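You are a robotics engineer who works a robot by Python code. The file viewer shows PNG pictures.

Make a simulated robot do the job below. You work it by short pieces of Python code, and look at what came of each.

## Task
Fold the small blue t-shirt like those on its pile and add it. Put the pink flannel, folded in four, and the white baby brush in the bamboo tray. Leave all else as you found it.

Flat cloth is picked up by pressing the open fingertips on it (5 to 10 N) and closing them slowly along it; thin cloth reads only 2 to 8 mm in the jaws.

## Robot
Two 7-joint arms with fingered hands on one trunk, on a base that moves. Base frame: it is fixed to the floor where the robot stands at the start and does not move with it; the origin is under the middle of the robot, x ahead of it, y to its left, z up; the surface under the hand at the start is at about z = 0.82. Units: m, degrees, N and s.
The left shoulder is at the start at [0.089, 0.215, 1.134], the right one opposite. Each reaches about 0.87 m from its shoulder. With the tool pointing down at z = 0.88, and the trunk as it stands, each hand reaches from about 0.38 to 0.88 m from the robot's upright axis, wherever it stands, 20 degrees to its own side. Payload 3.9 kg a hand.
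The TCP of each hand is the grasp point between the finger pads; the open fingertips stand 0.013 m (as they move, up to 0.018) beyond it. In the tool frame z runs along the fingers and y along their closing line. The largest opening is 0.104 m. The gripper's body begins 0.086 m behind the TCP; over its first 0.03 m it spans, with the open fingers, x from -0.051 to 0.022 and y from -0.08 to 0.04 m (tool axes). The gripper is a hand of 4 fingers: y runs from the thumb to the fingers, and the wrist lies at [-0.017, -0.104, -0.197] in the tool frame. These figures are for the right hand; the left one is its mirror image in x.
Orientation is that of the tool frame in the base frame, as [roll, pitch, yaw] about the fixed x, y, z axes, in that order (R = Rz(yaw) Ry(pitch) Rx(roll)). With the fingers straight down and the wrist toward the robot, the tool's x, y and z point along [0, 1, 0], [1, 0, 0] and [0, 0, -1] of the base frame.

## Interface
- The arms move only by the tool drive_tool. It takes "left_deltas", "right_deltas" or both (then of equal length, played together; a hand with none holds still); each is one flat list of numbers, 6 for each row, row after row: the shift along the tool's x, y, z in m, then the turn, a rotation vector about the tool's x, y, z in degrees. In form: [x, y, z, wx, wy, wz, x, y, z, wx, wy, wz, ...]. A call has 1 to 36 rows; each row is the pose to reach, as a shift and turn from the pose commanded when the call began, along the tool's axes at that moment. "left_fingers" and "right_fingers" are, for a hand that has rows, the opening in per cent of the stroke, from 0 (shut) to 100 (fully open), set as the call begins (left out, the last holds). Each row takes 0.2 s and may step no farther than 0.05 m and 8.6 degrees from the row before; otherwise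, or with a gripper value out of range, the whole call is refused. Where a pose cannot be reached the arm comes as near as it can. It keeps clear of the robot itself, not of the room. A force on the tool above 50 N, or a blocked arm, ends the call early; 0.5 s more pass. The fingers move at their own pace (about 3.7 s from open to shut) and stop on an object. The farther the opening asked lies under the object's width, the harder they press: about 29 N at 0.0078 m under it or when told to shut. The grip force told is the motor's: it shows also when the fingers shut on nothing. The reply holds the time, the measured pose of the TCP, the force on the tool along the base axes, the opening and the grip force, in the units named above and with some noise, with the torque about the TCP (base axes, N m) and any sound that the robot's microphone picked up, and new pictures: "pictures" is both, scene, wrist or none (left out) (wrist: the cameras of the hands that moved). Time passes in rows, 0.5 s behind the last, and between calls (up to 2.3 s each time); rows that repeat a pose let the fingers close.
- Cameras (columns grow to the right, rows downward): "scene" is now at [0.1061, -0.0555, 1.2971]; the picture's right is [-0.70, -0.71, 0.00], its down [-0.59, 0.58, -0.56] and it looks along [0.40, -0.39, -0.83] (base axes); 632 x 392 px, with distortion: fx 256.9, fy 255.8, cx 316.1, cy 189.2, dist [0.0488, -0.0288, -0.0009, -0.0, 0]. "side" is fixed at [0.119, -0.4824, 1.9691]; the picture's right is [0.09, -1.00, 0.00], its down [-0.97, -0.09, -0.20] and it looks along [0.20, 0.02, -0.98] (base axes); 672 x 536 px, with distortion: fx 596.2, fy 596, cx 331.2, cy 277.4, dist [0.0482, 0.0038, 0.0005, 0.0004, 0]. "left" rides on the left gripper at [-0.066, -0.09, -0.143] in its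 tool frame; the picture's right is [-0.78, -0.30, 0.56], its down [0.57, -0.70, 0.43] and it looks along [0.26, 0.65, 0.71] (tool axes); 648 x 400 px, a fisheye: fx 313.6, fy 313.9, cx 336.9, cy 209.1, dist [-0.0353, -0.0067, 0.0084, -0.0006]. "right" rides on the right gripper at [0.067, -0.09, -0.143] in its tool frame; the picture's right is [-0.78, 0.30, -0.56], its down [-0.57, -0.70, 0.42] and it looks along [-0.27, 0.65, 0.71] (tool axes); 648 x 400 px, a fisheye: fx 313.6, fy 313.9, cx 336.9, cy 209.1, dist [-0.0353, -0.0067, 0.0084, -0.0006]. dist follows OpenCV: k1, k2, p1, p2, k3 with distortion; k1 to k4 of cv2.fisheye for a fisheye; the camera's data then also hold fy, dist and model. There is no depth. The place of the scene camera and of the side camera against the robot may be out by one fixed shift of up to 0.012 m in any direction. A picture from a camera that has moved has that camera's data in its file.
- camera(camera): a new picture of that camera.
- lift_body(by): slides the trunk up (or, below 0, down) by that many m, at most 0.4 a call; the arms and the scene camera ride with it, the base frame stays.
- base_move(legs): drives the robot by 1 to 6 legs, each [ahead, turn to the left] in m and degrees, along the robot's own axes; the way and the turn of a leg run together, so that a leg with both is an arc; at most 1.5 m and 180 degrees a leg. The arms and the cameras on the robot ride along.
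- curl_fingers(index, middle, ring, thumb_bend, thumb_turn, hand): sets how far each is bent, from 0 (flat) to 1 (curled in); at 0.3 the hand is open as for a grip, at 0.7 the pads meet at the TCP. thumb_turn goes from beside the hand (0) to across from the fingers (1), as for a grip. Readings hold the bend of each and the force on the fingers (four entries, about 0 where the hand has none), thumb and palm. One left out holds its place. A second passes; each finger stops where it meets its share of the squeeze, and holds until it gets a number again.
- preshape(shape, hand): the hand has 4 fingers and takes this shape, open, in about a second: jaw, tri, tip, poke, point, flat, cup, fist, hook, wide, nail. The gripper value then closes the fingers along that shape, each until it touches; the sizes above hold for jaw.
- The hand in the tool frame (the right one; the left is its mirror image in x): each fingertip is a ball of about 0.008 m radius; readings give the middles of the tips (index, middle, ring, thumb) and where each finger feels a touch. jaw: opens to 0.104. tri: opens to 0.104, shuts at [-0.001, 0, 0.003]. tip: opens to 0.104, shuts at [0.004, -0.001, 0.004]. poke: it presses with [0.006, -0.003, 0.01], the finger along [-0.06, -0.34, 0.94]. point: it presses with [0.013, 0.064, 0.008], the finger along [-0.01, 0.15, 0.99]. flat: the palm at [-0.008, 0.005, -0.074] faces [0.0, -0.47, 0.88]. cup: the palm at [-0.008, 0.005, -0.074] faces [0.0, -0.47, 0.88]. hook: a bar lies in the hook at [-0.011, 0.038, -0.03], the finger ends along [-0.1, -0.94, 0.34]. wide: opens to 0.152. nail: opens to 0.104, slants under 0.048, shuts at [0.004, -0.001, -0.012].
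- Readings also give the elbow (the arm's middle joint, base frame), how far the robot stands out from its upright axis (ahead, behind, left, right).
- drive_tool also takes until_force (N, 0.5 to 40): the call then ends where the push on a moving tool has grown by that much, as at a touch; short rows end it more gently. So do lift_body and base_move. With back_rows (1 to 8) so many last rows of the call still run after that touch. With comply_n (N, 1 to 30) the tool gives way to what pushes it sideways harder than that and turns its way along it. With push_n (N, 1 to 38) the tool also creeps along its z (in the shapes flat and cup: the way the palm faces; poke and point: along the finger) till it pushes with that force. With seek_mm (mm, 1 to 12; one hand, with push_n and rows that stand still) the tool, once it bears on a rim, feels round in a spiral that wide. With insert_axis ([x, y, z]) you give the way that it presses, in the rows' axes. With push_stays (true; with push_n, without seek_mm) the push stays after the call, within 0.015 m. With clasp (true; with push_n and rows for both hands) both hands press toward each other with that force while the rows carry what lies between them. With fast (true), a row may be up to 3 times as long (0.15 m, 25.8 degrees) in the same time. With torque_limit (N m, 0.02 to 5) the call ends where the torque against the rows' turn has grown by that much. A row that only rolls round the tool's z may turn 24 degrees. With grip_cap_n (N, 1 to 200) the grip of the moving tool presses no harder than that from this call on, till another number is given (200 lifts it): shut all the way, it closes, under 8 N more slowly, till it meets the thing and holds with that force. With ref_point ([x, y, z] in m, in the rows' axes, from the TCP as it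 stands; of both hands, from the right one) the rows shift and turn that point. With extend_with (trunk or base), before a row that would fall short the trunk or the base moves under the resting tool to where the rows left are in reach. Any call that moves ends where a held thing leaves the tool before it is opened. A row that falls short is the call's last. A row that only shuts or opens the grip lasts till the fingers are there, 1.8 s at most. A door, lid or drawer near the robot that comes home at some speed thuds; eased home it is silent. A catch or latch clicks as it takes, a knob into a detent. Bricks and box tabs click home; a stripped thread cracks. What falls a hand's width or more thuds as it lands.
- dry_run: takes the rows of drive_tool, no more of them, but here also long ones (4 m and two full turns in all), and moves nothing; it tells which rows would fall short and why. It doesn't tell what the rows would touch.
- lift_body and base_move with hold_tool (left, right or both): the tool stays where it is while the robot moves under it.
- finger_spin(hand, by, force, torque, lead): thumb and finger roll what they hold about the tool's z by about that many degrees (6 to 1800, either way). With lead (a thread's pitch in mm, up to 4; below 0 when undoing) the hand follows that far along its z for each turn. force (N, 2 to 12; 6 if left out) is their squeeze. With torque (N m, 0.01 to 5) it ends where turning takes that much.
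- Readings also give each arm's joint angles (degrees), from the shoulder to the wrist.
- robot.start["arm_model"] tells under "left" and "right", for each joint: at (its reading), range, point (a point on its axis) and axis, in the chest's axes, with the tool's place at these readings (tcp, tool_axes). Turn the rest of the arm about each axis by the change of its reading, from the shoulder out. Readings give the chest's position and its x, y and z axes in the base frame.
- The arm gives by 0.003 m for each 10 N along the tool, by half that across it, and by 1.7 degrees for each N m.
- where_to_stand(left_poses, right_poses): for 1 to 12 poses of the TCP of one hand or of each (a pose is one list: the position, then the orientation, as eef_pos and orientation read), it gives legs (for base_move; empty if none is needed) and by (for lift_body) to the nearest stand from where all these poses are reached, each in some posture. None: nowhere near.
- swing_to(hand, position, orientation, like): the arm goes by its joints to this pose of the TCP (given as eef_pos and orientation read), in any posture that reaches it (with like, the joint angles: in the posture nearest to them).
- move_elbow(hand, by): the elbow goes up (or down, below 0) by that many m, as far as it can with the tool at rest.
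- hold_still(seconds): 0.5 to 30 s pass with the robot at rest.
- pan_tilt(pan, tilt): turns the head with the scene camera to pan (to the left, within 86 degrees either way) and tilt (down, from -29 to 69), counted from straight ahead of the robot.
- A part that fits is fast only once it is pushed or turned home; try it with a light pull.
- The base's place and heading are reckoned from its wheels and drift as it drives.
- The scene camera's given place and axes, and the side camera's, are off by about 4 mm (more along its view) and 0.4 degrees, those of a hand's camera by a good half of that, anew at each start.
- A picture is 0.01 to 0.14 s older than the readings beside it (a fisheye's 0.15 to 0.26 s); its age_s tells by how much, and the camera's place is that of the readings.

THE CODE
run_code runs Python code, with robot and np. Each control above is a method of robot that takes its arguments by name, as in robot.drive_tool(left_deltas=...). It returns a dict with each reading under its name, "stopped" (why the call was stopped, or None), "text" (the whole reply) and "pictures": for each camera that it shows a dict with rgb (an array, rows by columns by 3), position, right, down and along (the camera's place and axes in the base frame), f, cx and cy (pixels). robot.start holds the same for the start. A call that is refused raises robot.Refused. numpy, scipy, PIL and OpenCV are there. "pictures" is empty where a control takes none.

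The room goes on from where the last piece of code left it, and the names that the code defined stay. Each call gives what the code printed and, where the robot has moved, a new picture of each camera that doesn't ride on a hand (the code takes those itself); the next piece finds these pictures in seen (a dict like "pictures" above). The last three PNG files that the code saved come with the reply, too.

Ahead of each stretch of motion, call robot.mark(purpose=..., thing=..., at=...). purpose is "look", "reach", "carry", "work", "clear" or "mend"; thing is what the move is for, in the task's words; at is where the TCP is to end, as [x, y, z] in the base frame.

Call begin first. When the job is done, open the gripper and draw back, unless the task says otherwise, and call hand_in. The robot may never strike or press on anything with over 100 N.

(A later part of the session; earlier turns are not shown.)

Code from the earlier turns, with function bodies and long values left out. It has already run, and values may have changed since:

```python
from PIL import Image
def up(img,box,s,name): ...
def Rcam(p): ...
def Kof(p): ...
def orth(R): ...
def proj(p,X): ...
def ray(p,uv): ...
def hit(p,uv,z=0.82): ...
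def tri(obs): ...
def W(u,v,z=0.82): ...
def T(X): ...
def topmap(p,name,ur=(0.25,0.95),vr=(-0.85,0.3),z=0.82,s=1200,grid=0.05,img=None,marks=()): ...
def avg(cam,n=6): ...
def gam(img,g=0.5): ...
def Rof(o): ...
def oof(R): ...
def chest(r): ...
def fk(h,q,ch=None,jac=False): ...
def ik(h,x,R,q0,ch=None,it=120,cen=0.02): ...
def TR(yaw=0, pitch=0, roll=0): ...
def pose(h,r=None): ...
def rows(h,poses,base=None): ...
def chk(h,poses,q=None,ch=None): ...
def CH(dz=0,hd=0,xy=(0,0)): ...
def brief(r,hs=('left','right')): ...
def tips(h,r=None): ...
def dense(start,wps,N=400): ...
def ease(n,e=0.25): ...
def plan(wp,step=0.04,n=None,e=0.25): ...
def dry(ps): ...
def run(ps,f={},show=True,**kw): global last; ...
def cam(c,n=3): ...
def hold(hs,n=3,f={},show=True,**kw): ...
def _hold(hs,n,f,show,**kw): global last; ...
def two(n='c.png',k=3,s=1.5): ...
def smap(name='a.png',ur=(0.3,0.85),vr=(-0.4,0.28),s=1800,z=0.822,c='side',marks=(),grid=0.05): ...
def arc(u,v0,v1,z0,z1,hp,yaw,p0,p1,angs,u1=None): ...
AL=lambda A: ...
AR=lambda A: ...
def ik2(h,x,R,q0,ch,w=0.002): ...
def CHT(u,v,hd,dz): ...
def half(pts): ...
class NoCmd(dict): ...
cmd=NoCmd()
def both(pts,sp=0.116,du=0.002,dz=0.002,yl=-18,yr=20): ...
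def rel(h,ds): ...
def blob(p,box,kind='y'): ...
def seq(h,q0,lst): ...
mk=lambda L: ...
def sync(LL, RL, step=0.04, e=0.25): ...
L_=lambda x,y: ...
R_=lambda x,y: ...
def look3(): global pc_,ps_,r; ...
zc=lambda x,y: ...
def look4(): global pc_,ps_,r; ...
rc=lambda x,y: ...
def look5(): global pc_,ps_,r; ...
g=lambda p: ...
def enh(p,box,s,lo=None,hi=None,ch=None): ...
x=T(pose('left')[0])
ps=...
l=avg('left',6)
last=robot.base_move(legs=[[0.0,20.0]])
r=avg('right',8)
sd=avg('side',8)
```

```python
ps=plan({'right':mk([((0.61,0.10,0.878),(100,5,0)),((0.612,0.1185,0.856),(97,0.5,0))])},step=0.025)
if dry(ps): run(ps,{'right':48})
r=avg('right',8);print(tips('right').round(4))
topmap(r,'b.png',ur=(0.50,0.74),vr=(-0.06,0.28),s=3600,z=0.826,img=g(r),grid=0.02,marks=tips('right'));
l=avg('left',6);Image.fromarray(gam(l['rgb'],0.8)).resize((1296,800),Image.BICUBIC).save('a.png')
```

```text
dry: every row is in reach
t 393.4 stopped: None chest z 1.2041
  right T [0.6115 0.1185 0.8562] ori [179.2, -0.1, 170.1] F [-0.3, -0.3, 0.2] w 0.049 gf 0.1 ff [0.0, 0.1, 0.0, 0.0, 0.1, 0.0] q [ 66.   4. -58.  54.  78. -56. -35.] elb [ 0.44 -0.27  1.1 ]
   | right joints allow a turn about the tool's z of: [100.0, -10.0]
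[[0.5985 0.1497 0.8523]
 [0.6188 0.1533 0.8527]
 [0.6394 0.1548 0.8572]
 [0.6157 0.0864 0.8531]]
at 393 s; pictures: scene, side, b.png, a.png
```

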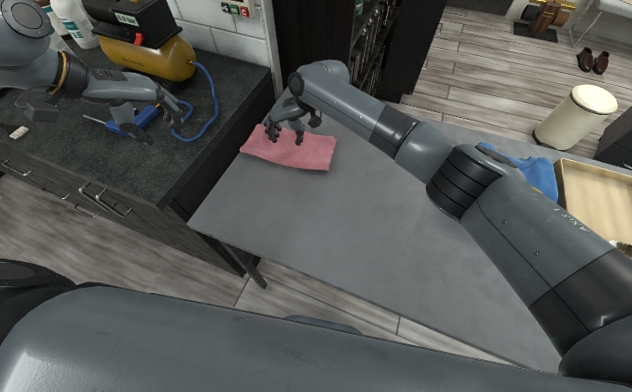

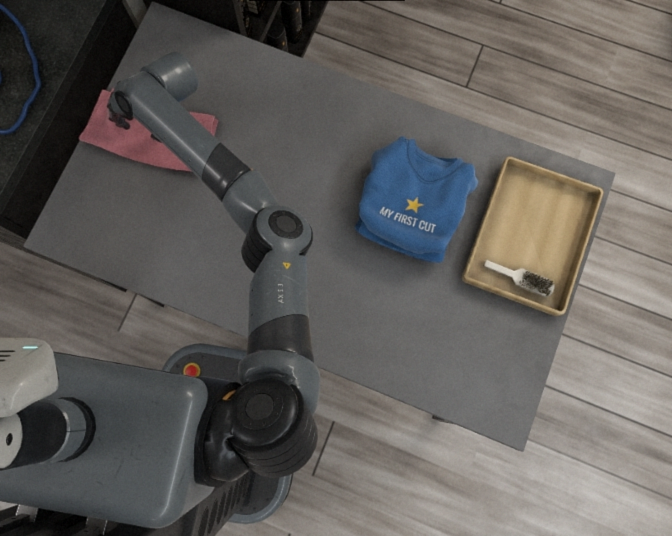

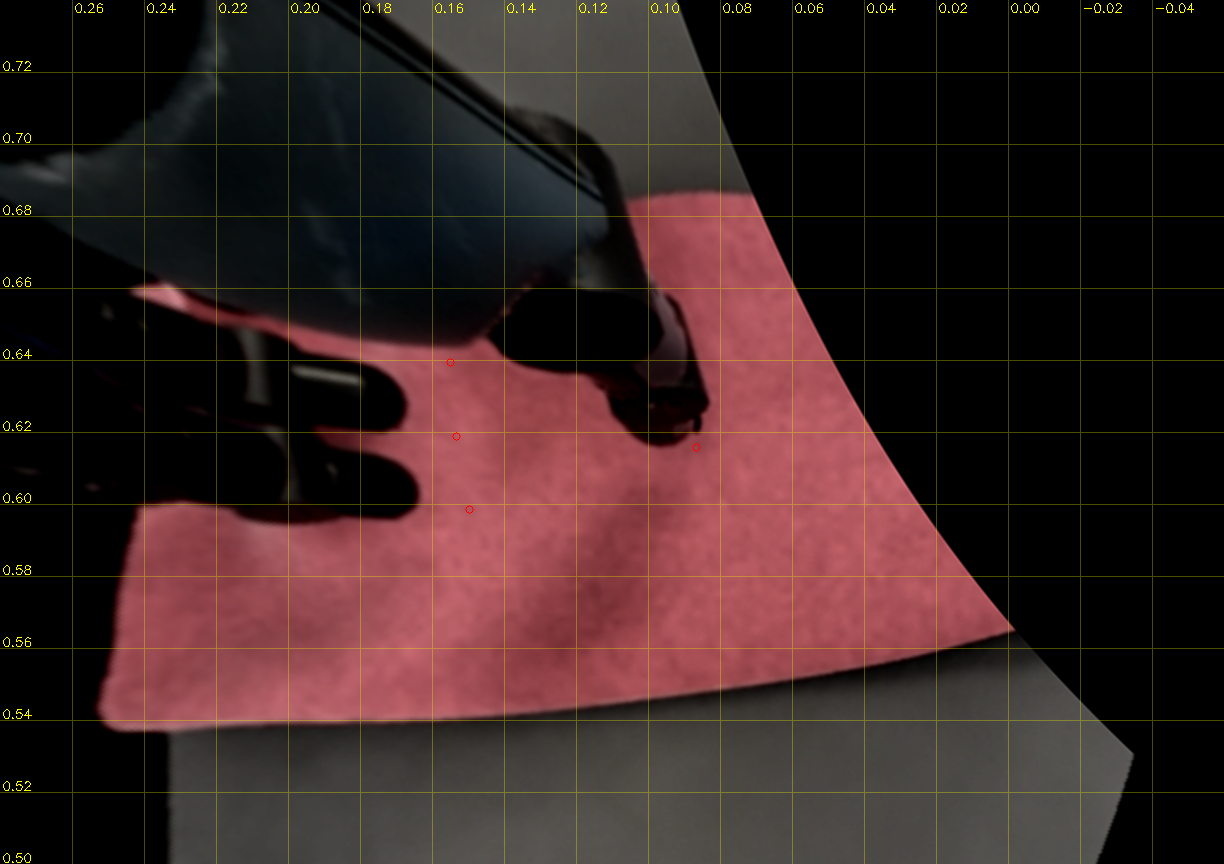

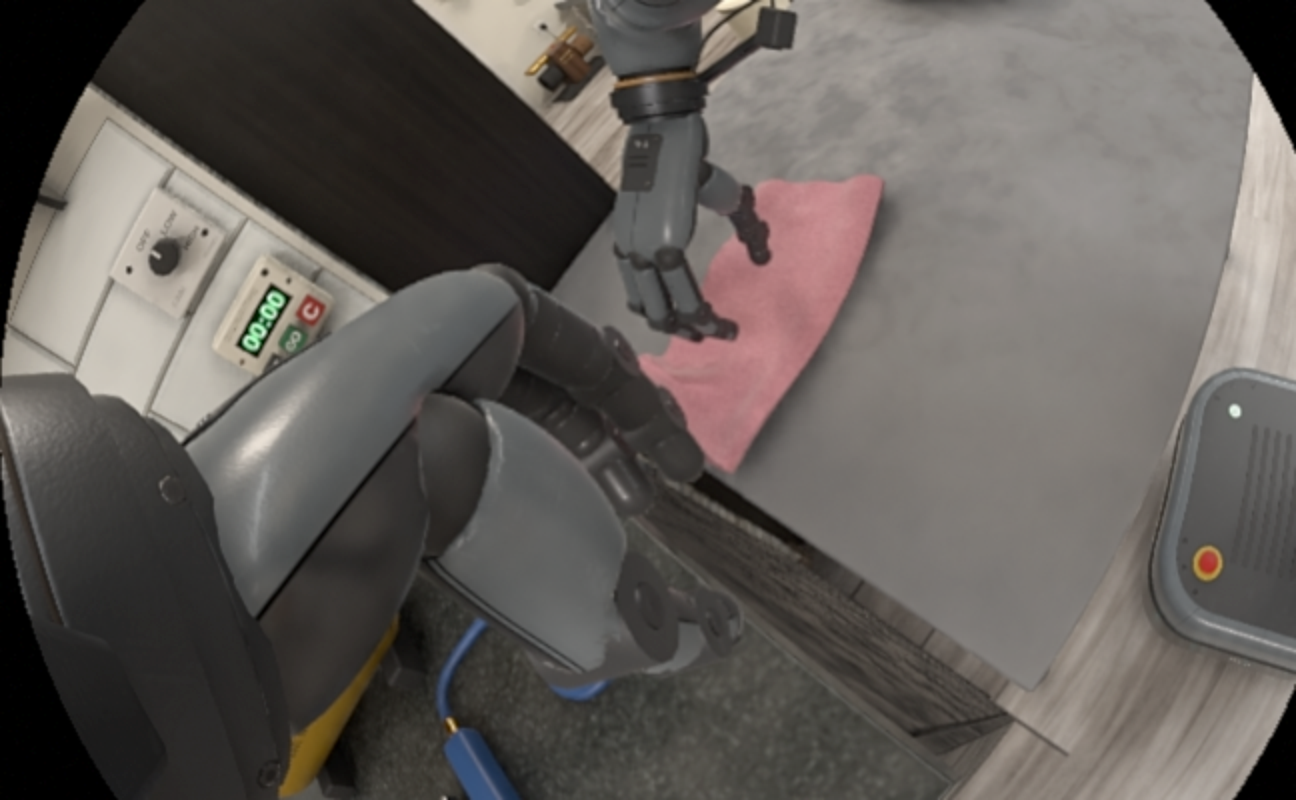

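```python
robot.mark(purpose="work",thing="pink flannel",at=W(0.614,0.119,0.837).tolist())
ps=plan({'right':mk([((0.614,0.119,0.846),(97,0.5,0)),((0.614,0.119,0.838),(97,0.5,0))])},step=0.01)
run(ps)
hold(['right'],5,push_n=9)
print(tips('right').round(4))
hold(['right'],9,{'right':0},push_n=9)
print(tips('right').round(4))
l,r=two()
sc=avg('scene',6);enh(sc,(225,95,350,185),9).save('a.png')
```

```text
t 394.4 stopped: None chest z 1.2041
  right T [0.6145 0.1192 0.8389] ori [179.7, 0.1, 170.5] F [-0.1, -0.4, 1.5] w 0.0492 gf 0.1 ff [0.0, 0.0, 0.1, 0.0, 0.0, 0.0] q [ 66.   2. -58.  49.  79. -56. -39.] elb [ 0.43 -0.26  1.09]
   | right joints allow a turn about the tool's z of: [100.0, -10.0]
t 395.6 stopped: None chest z 1.2039
  right T [0.6143 0.1196 0.8366] ori [179.6, 0.3, 170.6] F [0.2, -0.9, 8.2] w 0.0501 gf 0.1 ff [0.1, 0.0, 0.0, 0.0, 0.1, 0.0] q [ 66.   1. -58.  48.  79. -55. -40.] elb [ 0.43 -0.26  1.09]
   | left_mean force: [0.31, -0.53, -0.18]
   | right_mean force: [-0.06, -0.44, 5.86]
   | right joints allow a turn about the tool's z of: [100.0, -10.0]
[[0.601  0.1506 0.8324]
 [0.6212 0.1543 0.833 ]
 [0.6424 0.1552 0.8364]
 [0.6189 0.0856 0.8334]]
t 400.2 stopped: None chest z 1.2039
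  right T [0.6132 0.1197 0.8372] ori [179.5, 0.3, 170.5] F [-0.1, 0.5, 9.0] w 0.0 gf 28.5 ff [0.0, 0.0, 0.1, 0.0, 0.0, 0.0] q [ 66.   1. -58.  48.  79. -55. -39.] elb [ 0.43 -0.26  1.09]
   | left_mean force: [0.6, -0.43, -0.22]
   | right_mean force: [-0.45, 0.39, 8.91]
   | right joints allow a turn about the tool's z of: [100.0, -10.0]
[[0.6074 0.1197 0.8335]
 [0.6231 0.1256 0.8317]
 [0.6414 0.1244 0.8367]
 [0.6156 0.1012 0.8338]]
at 400 s; pictures: scene, side, c.png, a.png
```

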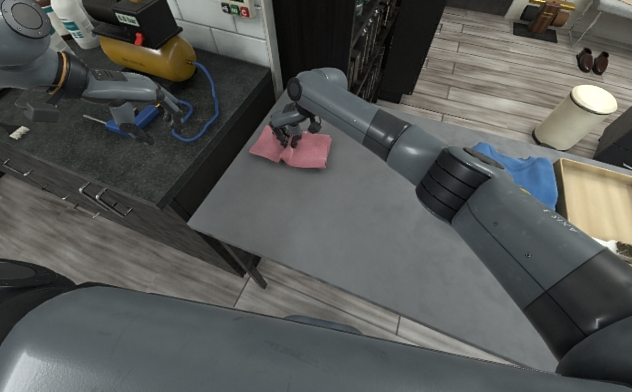

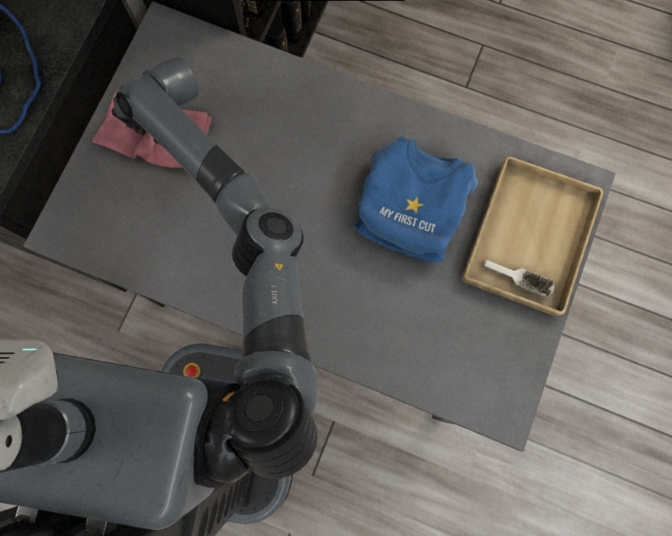

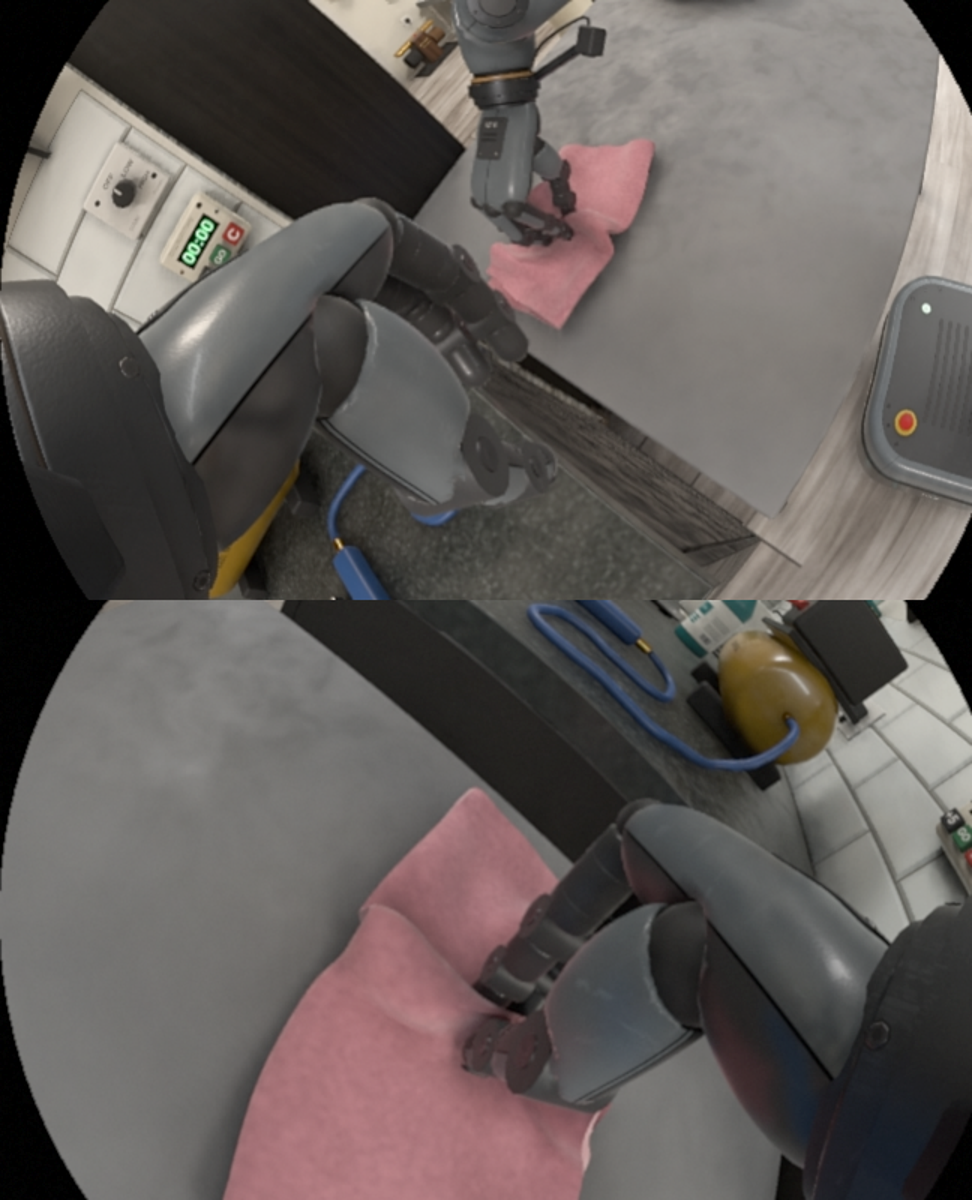

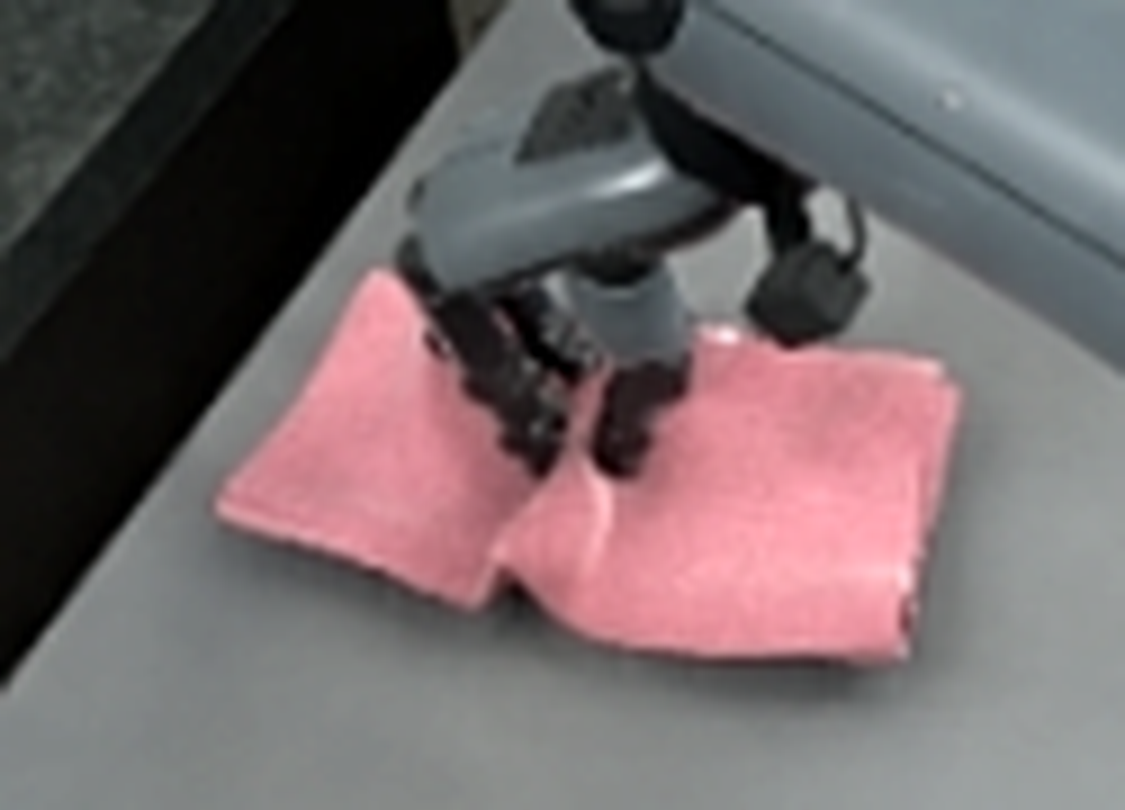

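```python
robot.mark(purpose="carry",thing="pink flannel",at=W(0.69,-0.67,0.85).tolist())
ps=plan({'right':mk([((0.6135,0.1195,0.87),(97,0.5,0)),((0.6135,0.115,0.94),(96,0,0)),((0.62,0.08,0.995),(90,0,0))])},step=0.022)
if dry(ps): run(ps)
l,r=two()
sc=avg('scene',6);enh(sc,(225,50,365,185),8).save('a.png')
l=avg('left',8);enh(l,(290,40,470,220),6).save('b.png')
```

```text
dry: every row is in reach
t 402.6 stopped: None chest z 1.2039
  right T [0.6219 0.0798 0.9897] ori [-179.9, -0.1, 163.3] F [-0.1, 0.0, -0.4] w 0.0 gf 28.6 ff [0.0, 0.0, 0.0, 0.0, 0.0, 0.0] q [ 69.  18. -52.  77.  76. -68. -15.] elb [ 0.47 -0.33  1.13]
   | right joints allow a turn about the tool's z of: [130.0, -40.0]
at 405 s; pictures: scene, side, c.png, a.png, b.png
```

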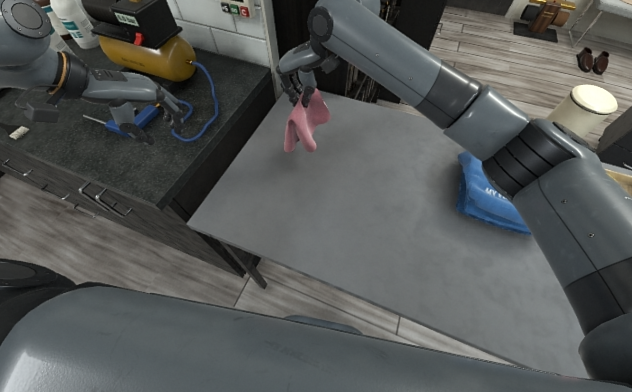

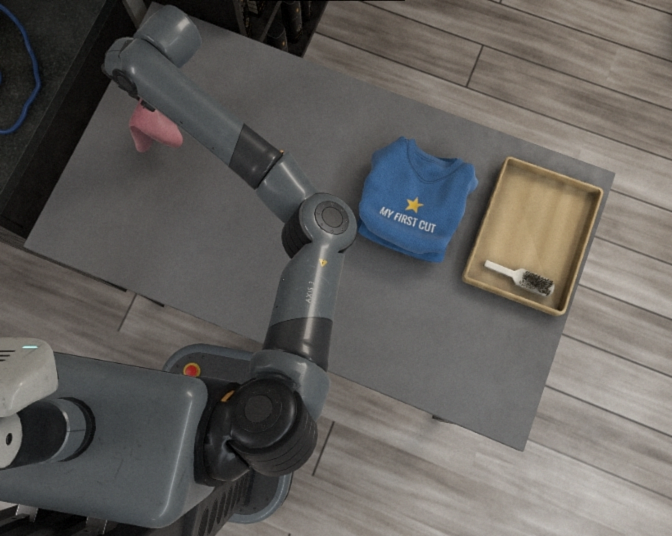

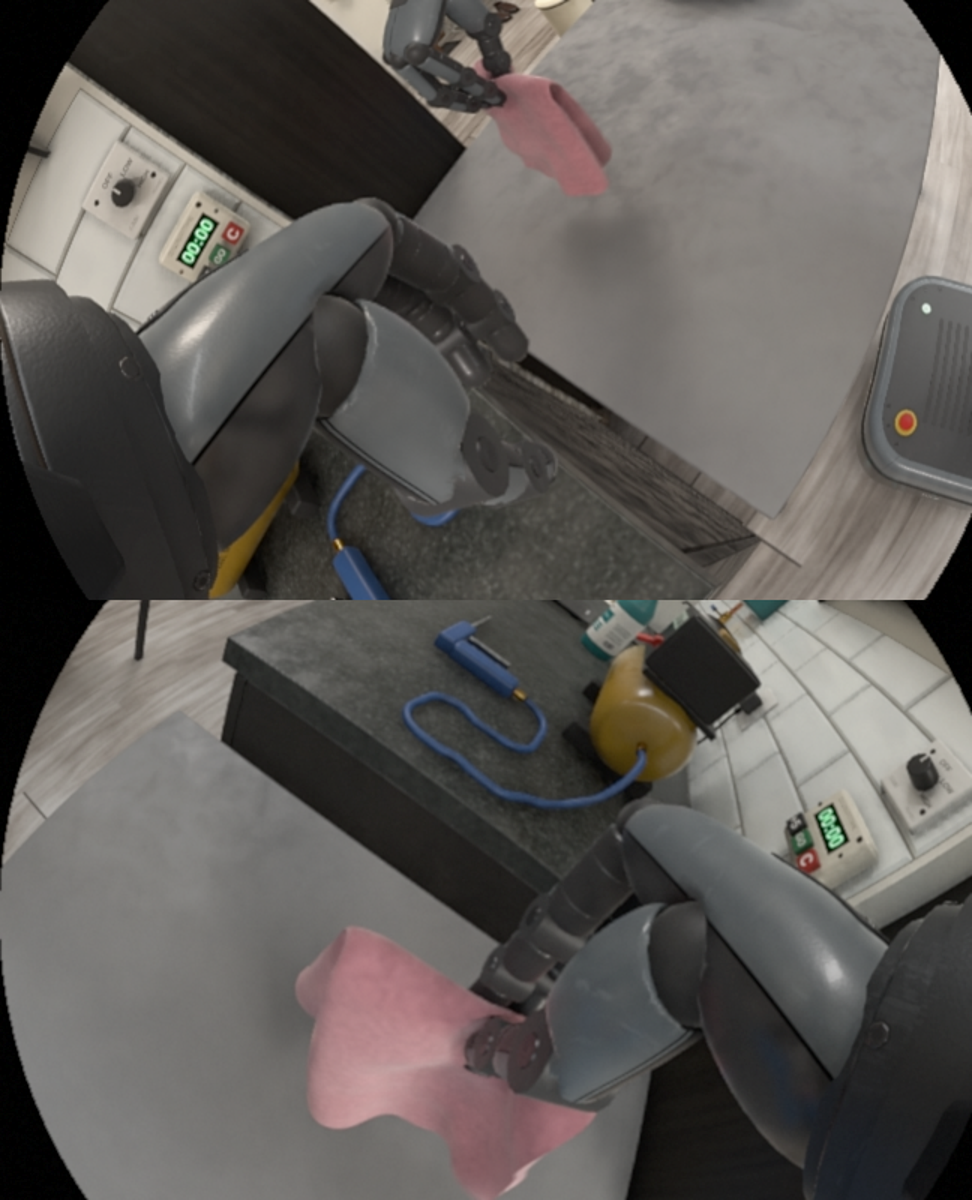

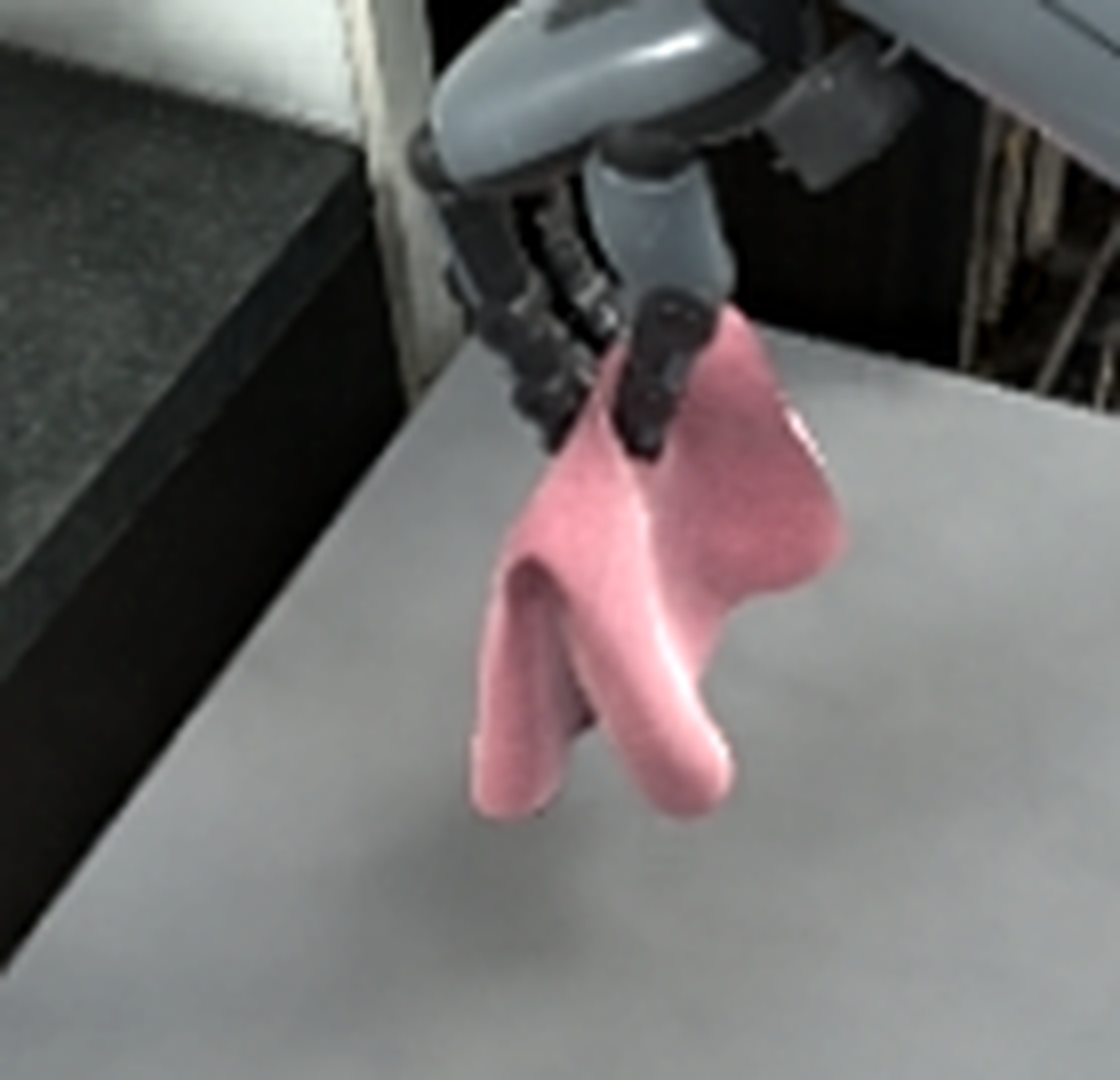

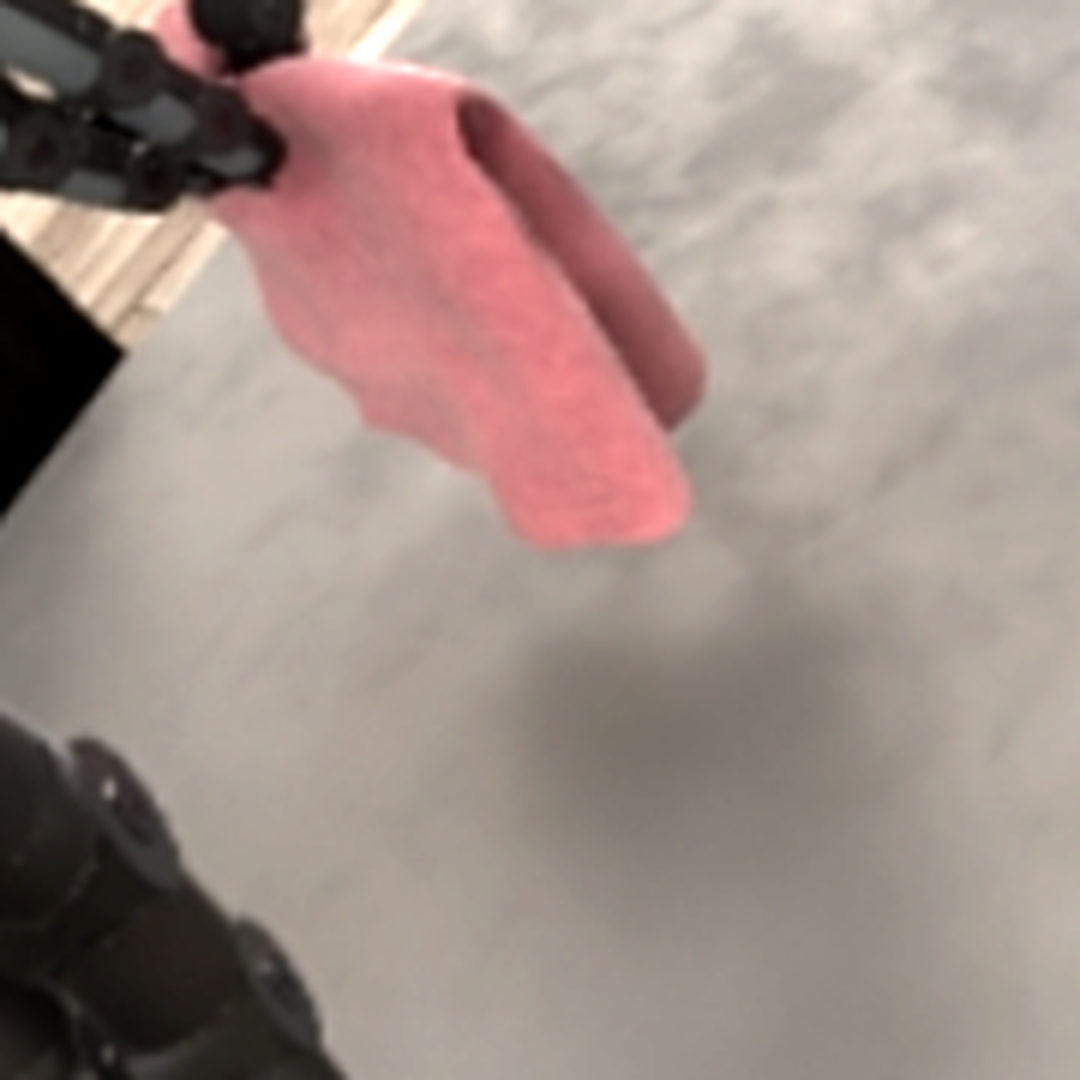

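```python
sc=avg('scene',4);l=avg('left',4);r=avg('right',8);sd=avg('side',6)
x,R=pose('right')
def show(n,obs):
    X,e=tri(obs);print(n,T(X).round(3),'tool',((X-x)@R).round(3),e)
show('tubeF',[(sc,(288.75,151.25)),(l,(401.7,128.3)),(r,(199,260))])
show('tubeT',[(sc,(311.9,151.25)),(l,(405.8,105.8)),(r,(213,347))])
show('kink',[(sc,(291.25,119.4)),(l,(367.5,55.8)),(r,(233,220))])
show('open',[(sc,(330.6,116.9)),(r,(323,398))])
show('ridge end',[(sc,(316.9,88.75)),(r,(398,341))])
enh(r,(180,200,420,400),5).save('a.png');enh(sd,(110,85,200,165),12).save('b.png')
```

```text
tubeF [0.557 0.083 0.884] tool [0.065 0.004 0.106] [0.0029, 0.0039, 0.0046]
tubeT [0.601 0.032 0.858] tool [ 0.021 -0.048  0.132] [0.0039, 0.0012, 0.0049]
kink [0.558 0.066 0.997] tool [ 0.064 -0.014 -0.008] [0.0017, 0.0009, 0.0014]
open [0.69  0.019 0.909] tool [-0.068 -0.06   0.081] [0.0021, 0.0021]
ridge end [0.66  0.048 1.011] tool [-0.038 -0.032 -0.021] [0.003, 0.003]
at 405 s; pictures: a.png, b.png
```

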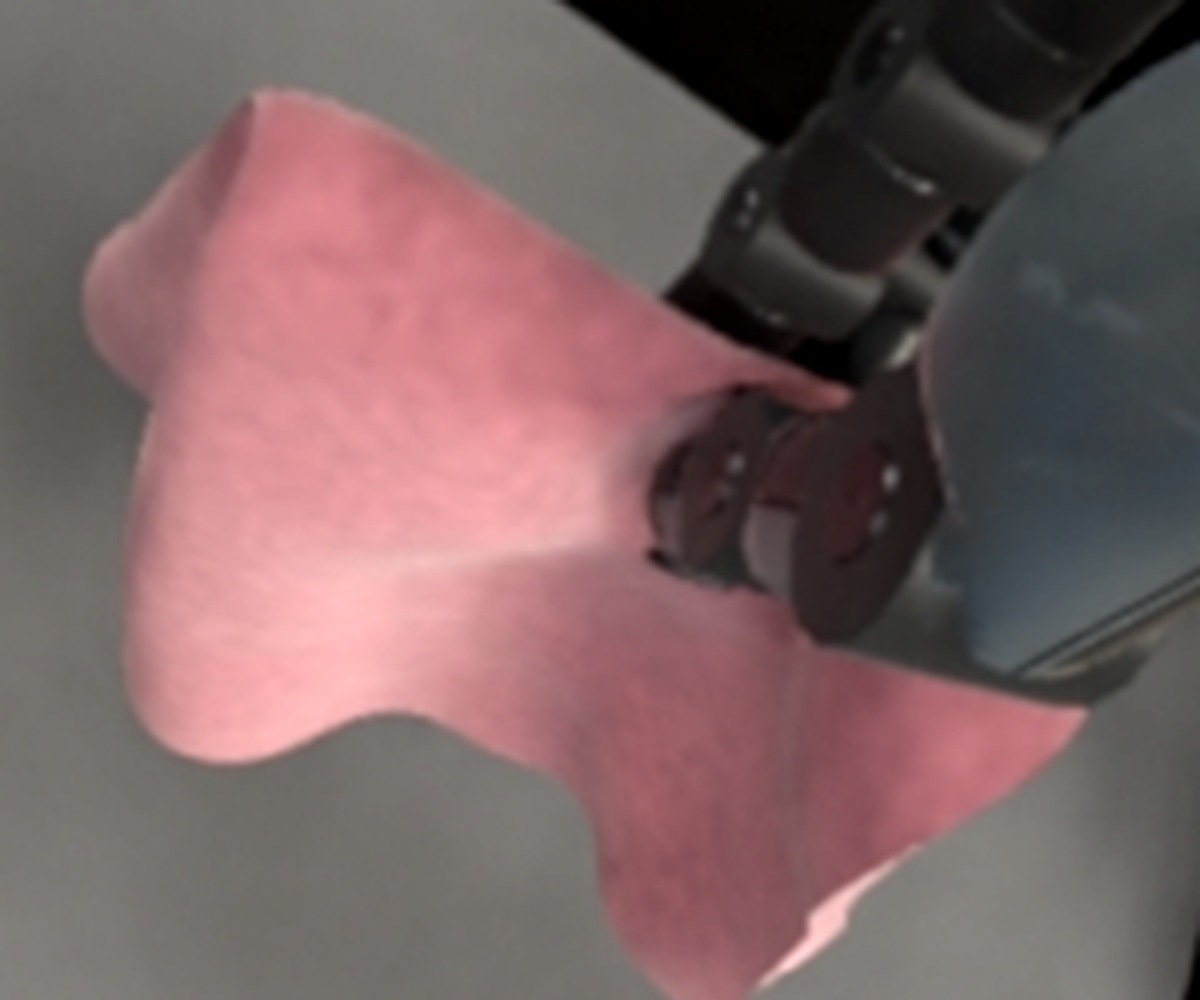

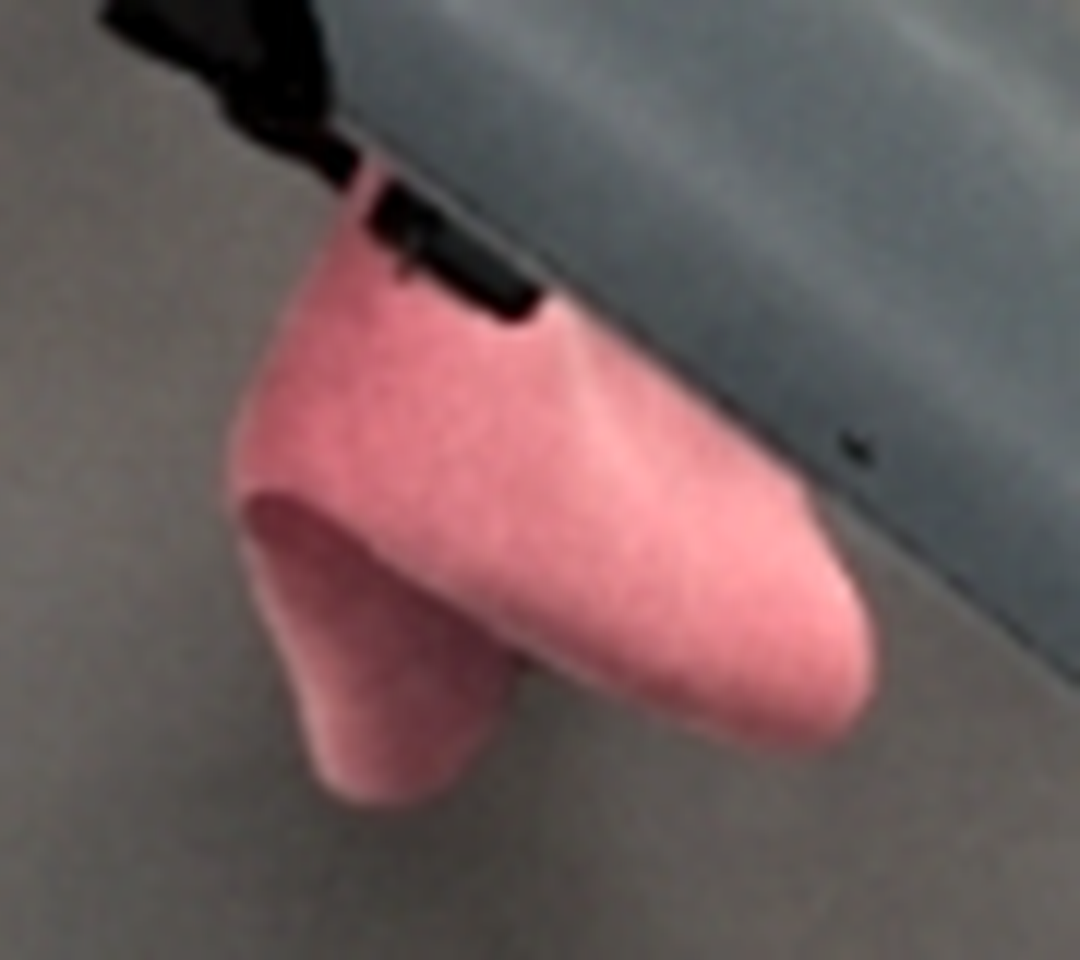

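```python
for px in [(351,110),(338,97),(326,73),(378,130)]:
    d=ray(l,px)[0];o=np.array(l['position'])
    ts=np.linspace(0.2,0.6,401);P=(o+ts[:,None]*d-x)@R
    print(px,[(P[i].round(3).tolist(),round(float(np.linalg.norm(P[i])),3)) for i in range(0,401,25) if abs(P[i][0])<0.09 and abs(P[i][1])<0.09])
ch=chest(last)
path=[((0.60,-0.10,1.03),(66,0,0)),((0.565,-0.33,1.055),(36,0,0)),((0.55,-0.54,1.045),(10,-2,0)),((0.56,-0.655,1.01),(0,-6,0)),((0.595,-0.672,0.98),(0,-8,0))]
q=seq('right',np.array(last['right_joint angles']),path+[((0.66,-0.672,0.945),(0,-10,0)),((0.735,-0.672,0.89),(0,-12,0)),((0.762,-0.672,0.855),(0,-12,0)),((0.78,-0.672,0.93),(0,-5,0))])
ps=plan({'right':mk(path)},step=0.04);print(len(ps['right']));dry(ps)
```

```text
(351, 110) [([0.086, 0.056, 0.005], 0.102), ([0.067, 0.048, 0.019], 0.084), ([0.048, 0.04, 0.034], 0.071), ([0.029, 0.032, 0.048], 0.064), ([0.01, 0.024, 0.062], 0.067), ([-0.009, 0.016, 0.076], 0.079), ([-0.028, 0.008, 0.091], 0.095), ([-0.047, 0.0, 0.105], 0.115), ([-0.066, -0.007, 0.119], 0.136), ([-0.085, -0.015, 0.133], 0.159)]
(338, 97) [([0.076, 0.053, -0.011], 0.093), ([0.056, 0.045, 0.002], 0.072), ([0.036, 0.037, 0.015], 0.054), ([0.017, 0.028, 0.028], 0.043), ([-0.003, 0.02, 0.041], 0.046), ([-0.023, 0.012, 0.054], 0.06), ([-0.043, 0.004, 0.067], 0.08), ([-0.062, -0.004, 0.08], 0.102), ([-0.082, -0.012, 0.093], 0.125)]
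(326, 73) [([0.087, 0.05, -0.046], 0.11), ([0.067, 0.041, -0.035], 0.085), ([0.046, 0.032, -0.023], 0.061), ([0.026, 0.023, -0.012], 0.036), ([0.005, 0.014, -0.001], 0.015), ([-0.015, 0.005, 0.01], 0.019), ([-0.036, -0.004, 0.021], 0.042), ([-0.056, -0.013, 0.033], 0.066), ([-0.077, -0.022, 0.044], 0.091)]
(378, 130) [([0.073, 0.041, 0.064], 0.106), ([0.056, 0.033, 0.08], 0.103), ([0.039, 0.025, 0.097], 0.107), ([0.022, 0.017, 0.113], 0.116), ([0.004, 0.009, 0.129], 0.13), ([-0.013, 0.002, 0.146], 0.146), ([-0.03, -0.006, 0.162], 0.165), ([-0.047, -0.014, 0.178], 0.185), ([-0.065, -0.022, 0.195], 0.206), ([-0.082, -0.03, 0.211], 0.228)]
right (0.6, -0.1, 1.03) (66, 0, 0) [ 48.  45. -38. 119.  64. -77.  13.] err 0.0000 0.0 elb [ 0.43 -0.5   1.09]
right (0.565, -0.33, 1.055) (36, 0, 0) [  14.   29.    7.  141.   46. -111.    9.] err 0.0002 0.0 elb [ 0.31 -0.5   0.97]
right (0.55, -0.54, 1.045) (10, -2, 0) [   1.   32.   36.  135.   46. -112.    3.] err 0.0000 0.0 elb [ 0.24 -0.54  0.97]
right (0.56, -0.655, 1.01) (0, -6, 0) [  -1.   37.   43.  118.   44. -106.   -4.] err 0.0000 0.0 elb [ 0.23 -0.57  0.98]
right (0.595, -0.672, 0.98) (0, -8, 0) [   2.   39.   38.  107.   42. -101.   -6.] err 0.0000 0.0 elb [ 0.25 -0.57  0.99]
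right (0.66, -0.672, 0.945) (0, -10, 0) [ 11.  42.  29.  91.  38. -93.  -7.] err 0.0000 0.0 elb [ 0.3  -0.57  1.01]
right (0.735, -0.672, 0.89) (0, -12, 0) [ 26.  44.  18.  65.  36. -81. -11.] err 0.0000 0.0 elb [ 0.36 -0.55  1.04]
right (0.762, -0.672, 0.855) (0, -12, 0) [ 33.  44.  13.  50.  35. -73. -14.] err 0.0000 0.0 elb [ 0.39 -0.53  1.06]
right (0.78, -0.672, 0.93) (0, -5, 0) [ 32.  46.  17.  60.  36. -76. -12.] err 0.0000 0.0 elb [ 0.38 -0.54  1.06]
25
dry: every row is in reach
at 405 s; pictures: scene, side
```

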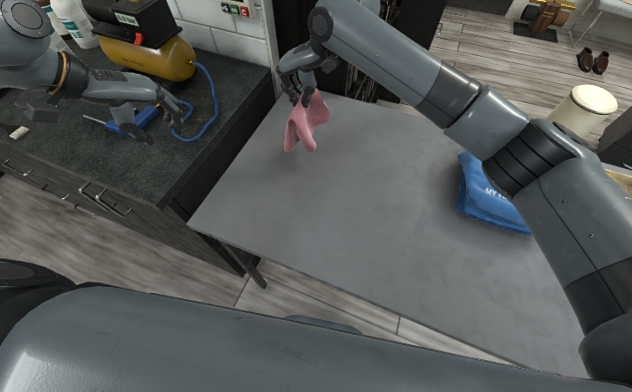

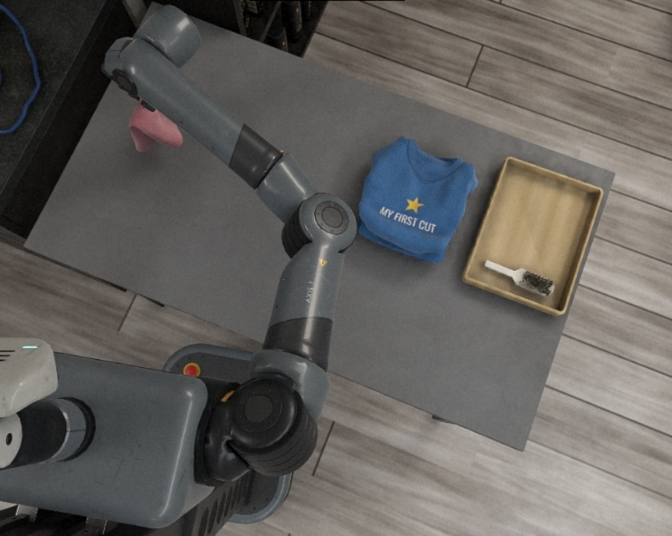

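```python
robot.mark(purpose="carry",thing="pink flannel",at=W(0.762,-0.672,0.855).tolist())
path=[((0.635,-0.10,1.04),(68,0,0)),((0.64,-0.33,1.068),(38,0,0)),((0.625,-0.52,1.065),(12,-2,0)),((0.60,-0.64,1.035),(1,-6,0)),((0.60,-0.672,0.99),(0,-8,0))]
ps=plan({'right':mk(path)},step=0.04,e=0.3)
if dry(ps): run(ps)
r=avg('right',8);Image.fromarray(gam(r['rgb'],0.8)).resize((1296,800),Image.BICUBIC).save('a.png')
topmap(r,'b.png',ur=(0.5,0.9),vr=(-0.85,-0.48),s=2800,z=0.848,img=gam(r['rgb'],0.8),grid=0.02);
sd=avg('side',6);topmap(sd,'c.png',ur=(0.5,0.9),vr=(-0.85,-0.48),s=2800,z=0.848,img=gam(sd['rgb'],0.8),grid=0.02);
```

```text
dry: every row is in reach
t 410.2 stopped: None chest z 1.2032
  right T [ 0.5989 -0.673   0.9917] ori [-172.2, 0.3, 73.1] F [-0.1, -0.3, -0.8] w 0.0 gf 29.2 ff [0.0, 0.0, 0.1, 0.0, 0.0, 0.0] q [-25.  69.  34. 108.  70. -75.  12.] elb [ 0.18 -0.67  1.12]
   | right joints allow a turn about the tool's z of: [160.0, -100.0]
at 412 s; pictures: scene, side, a.png, b.png, c.png
```

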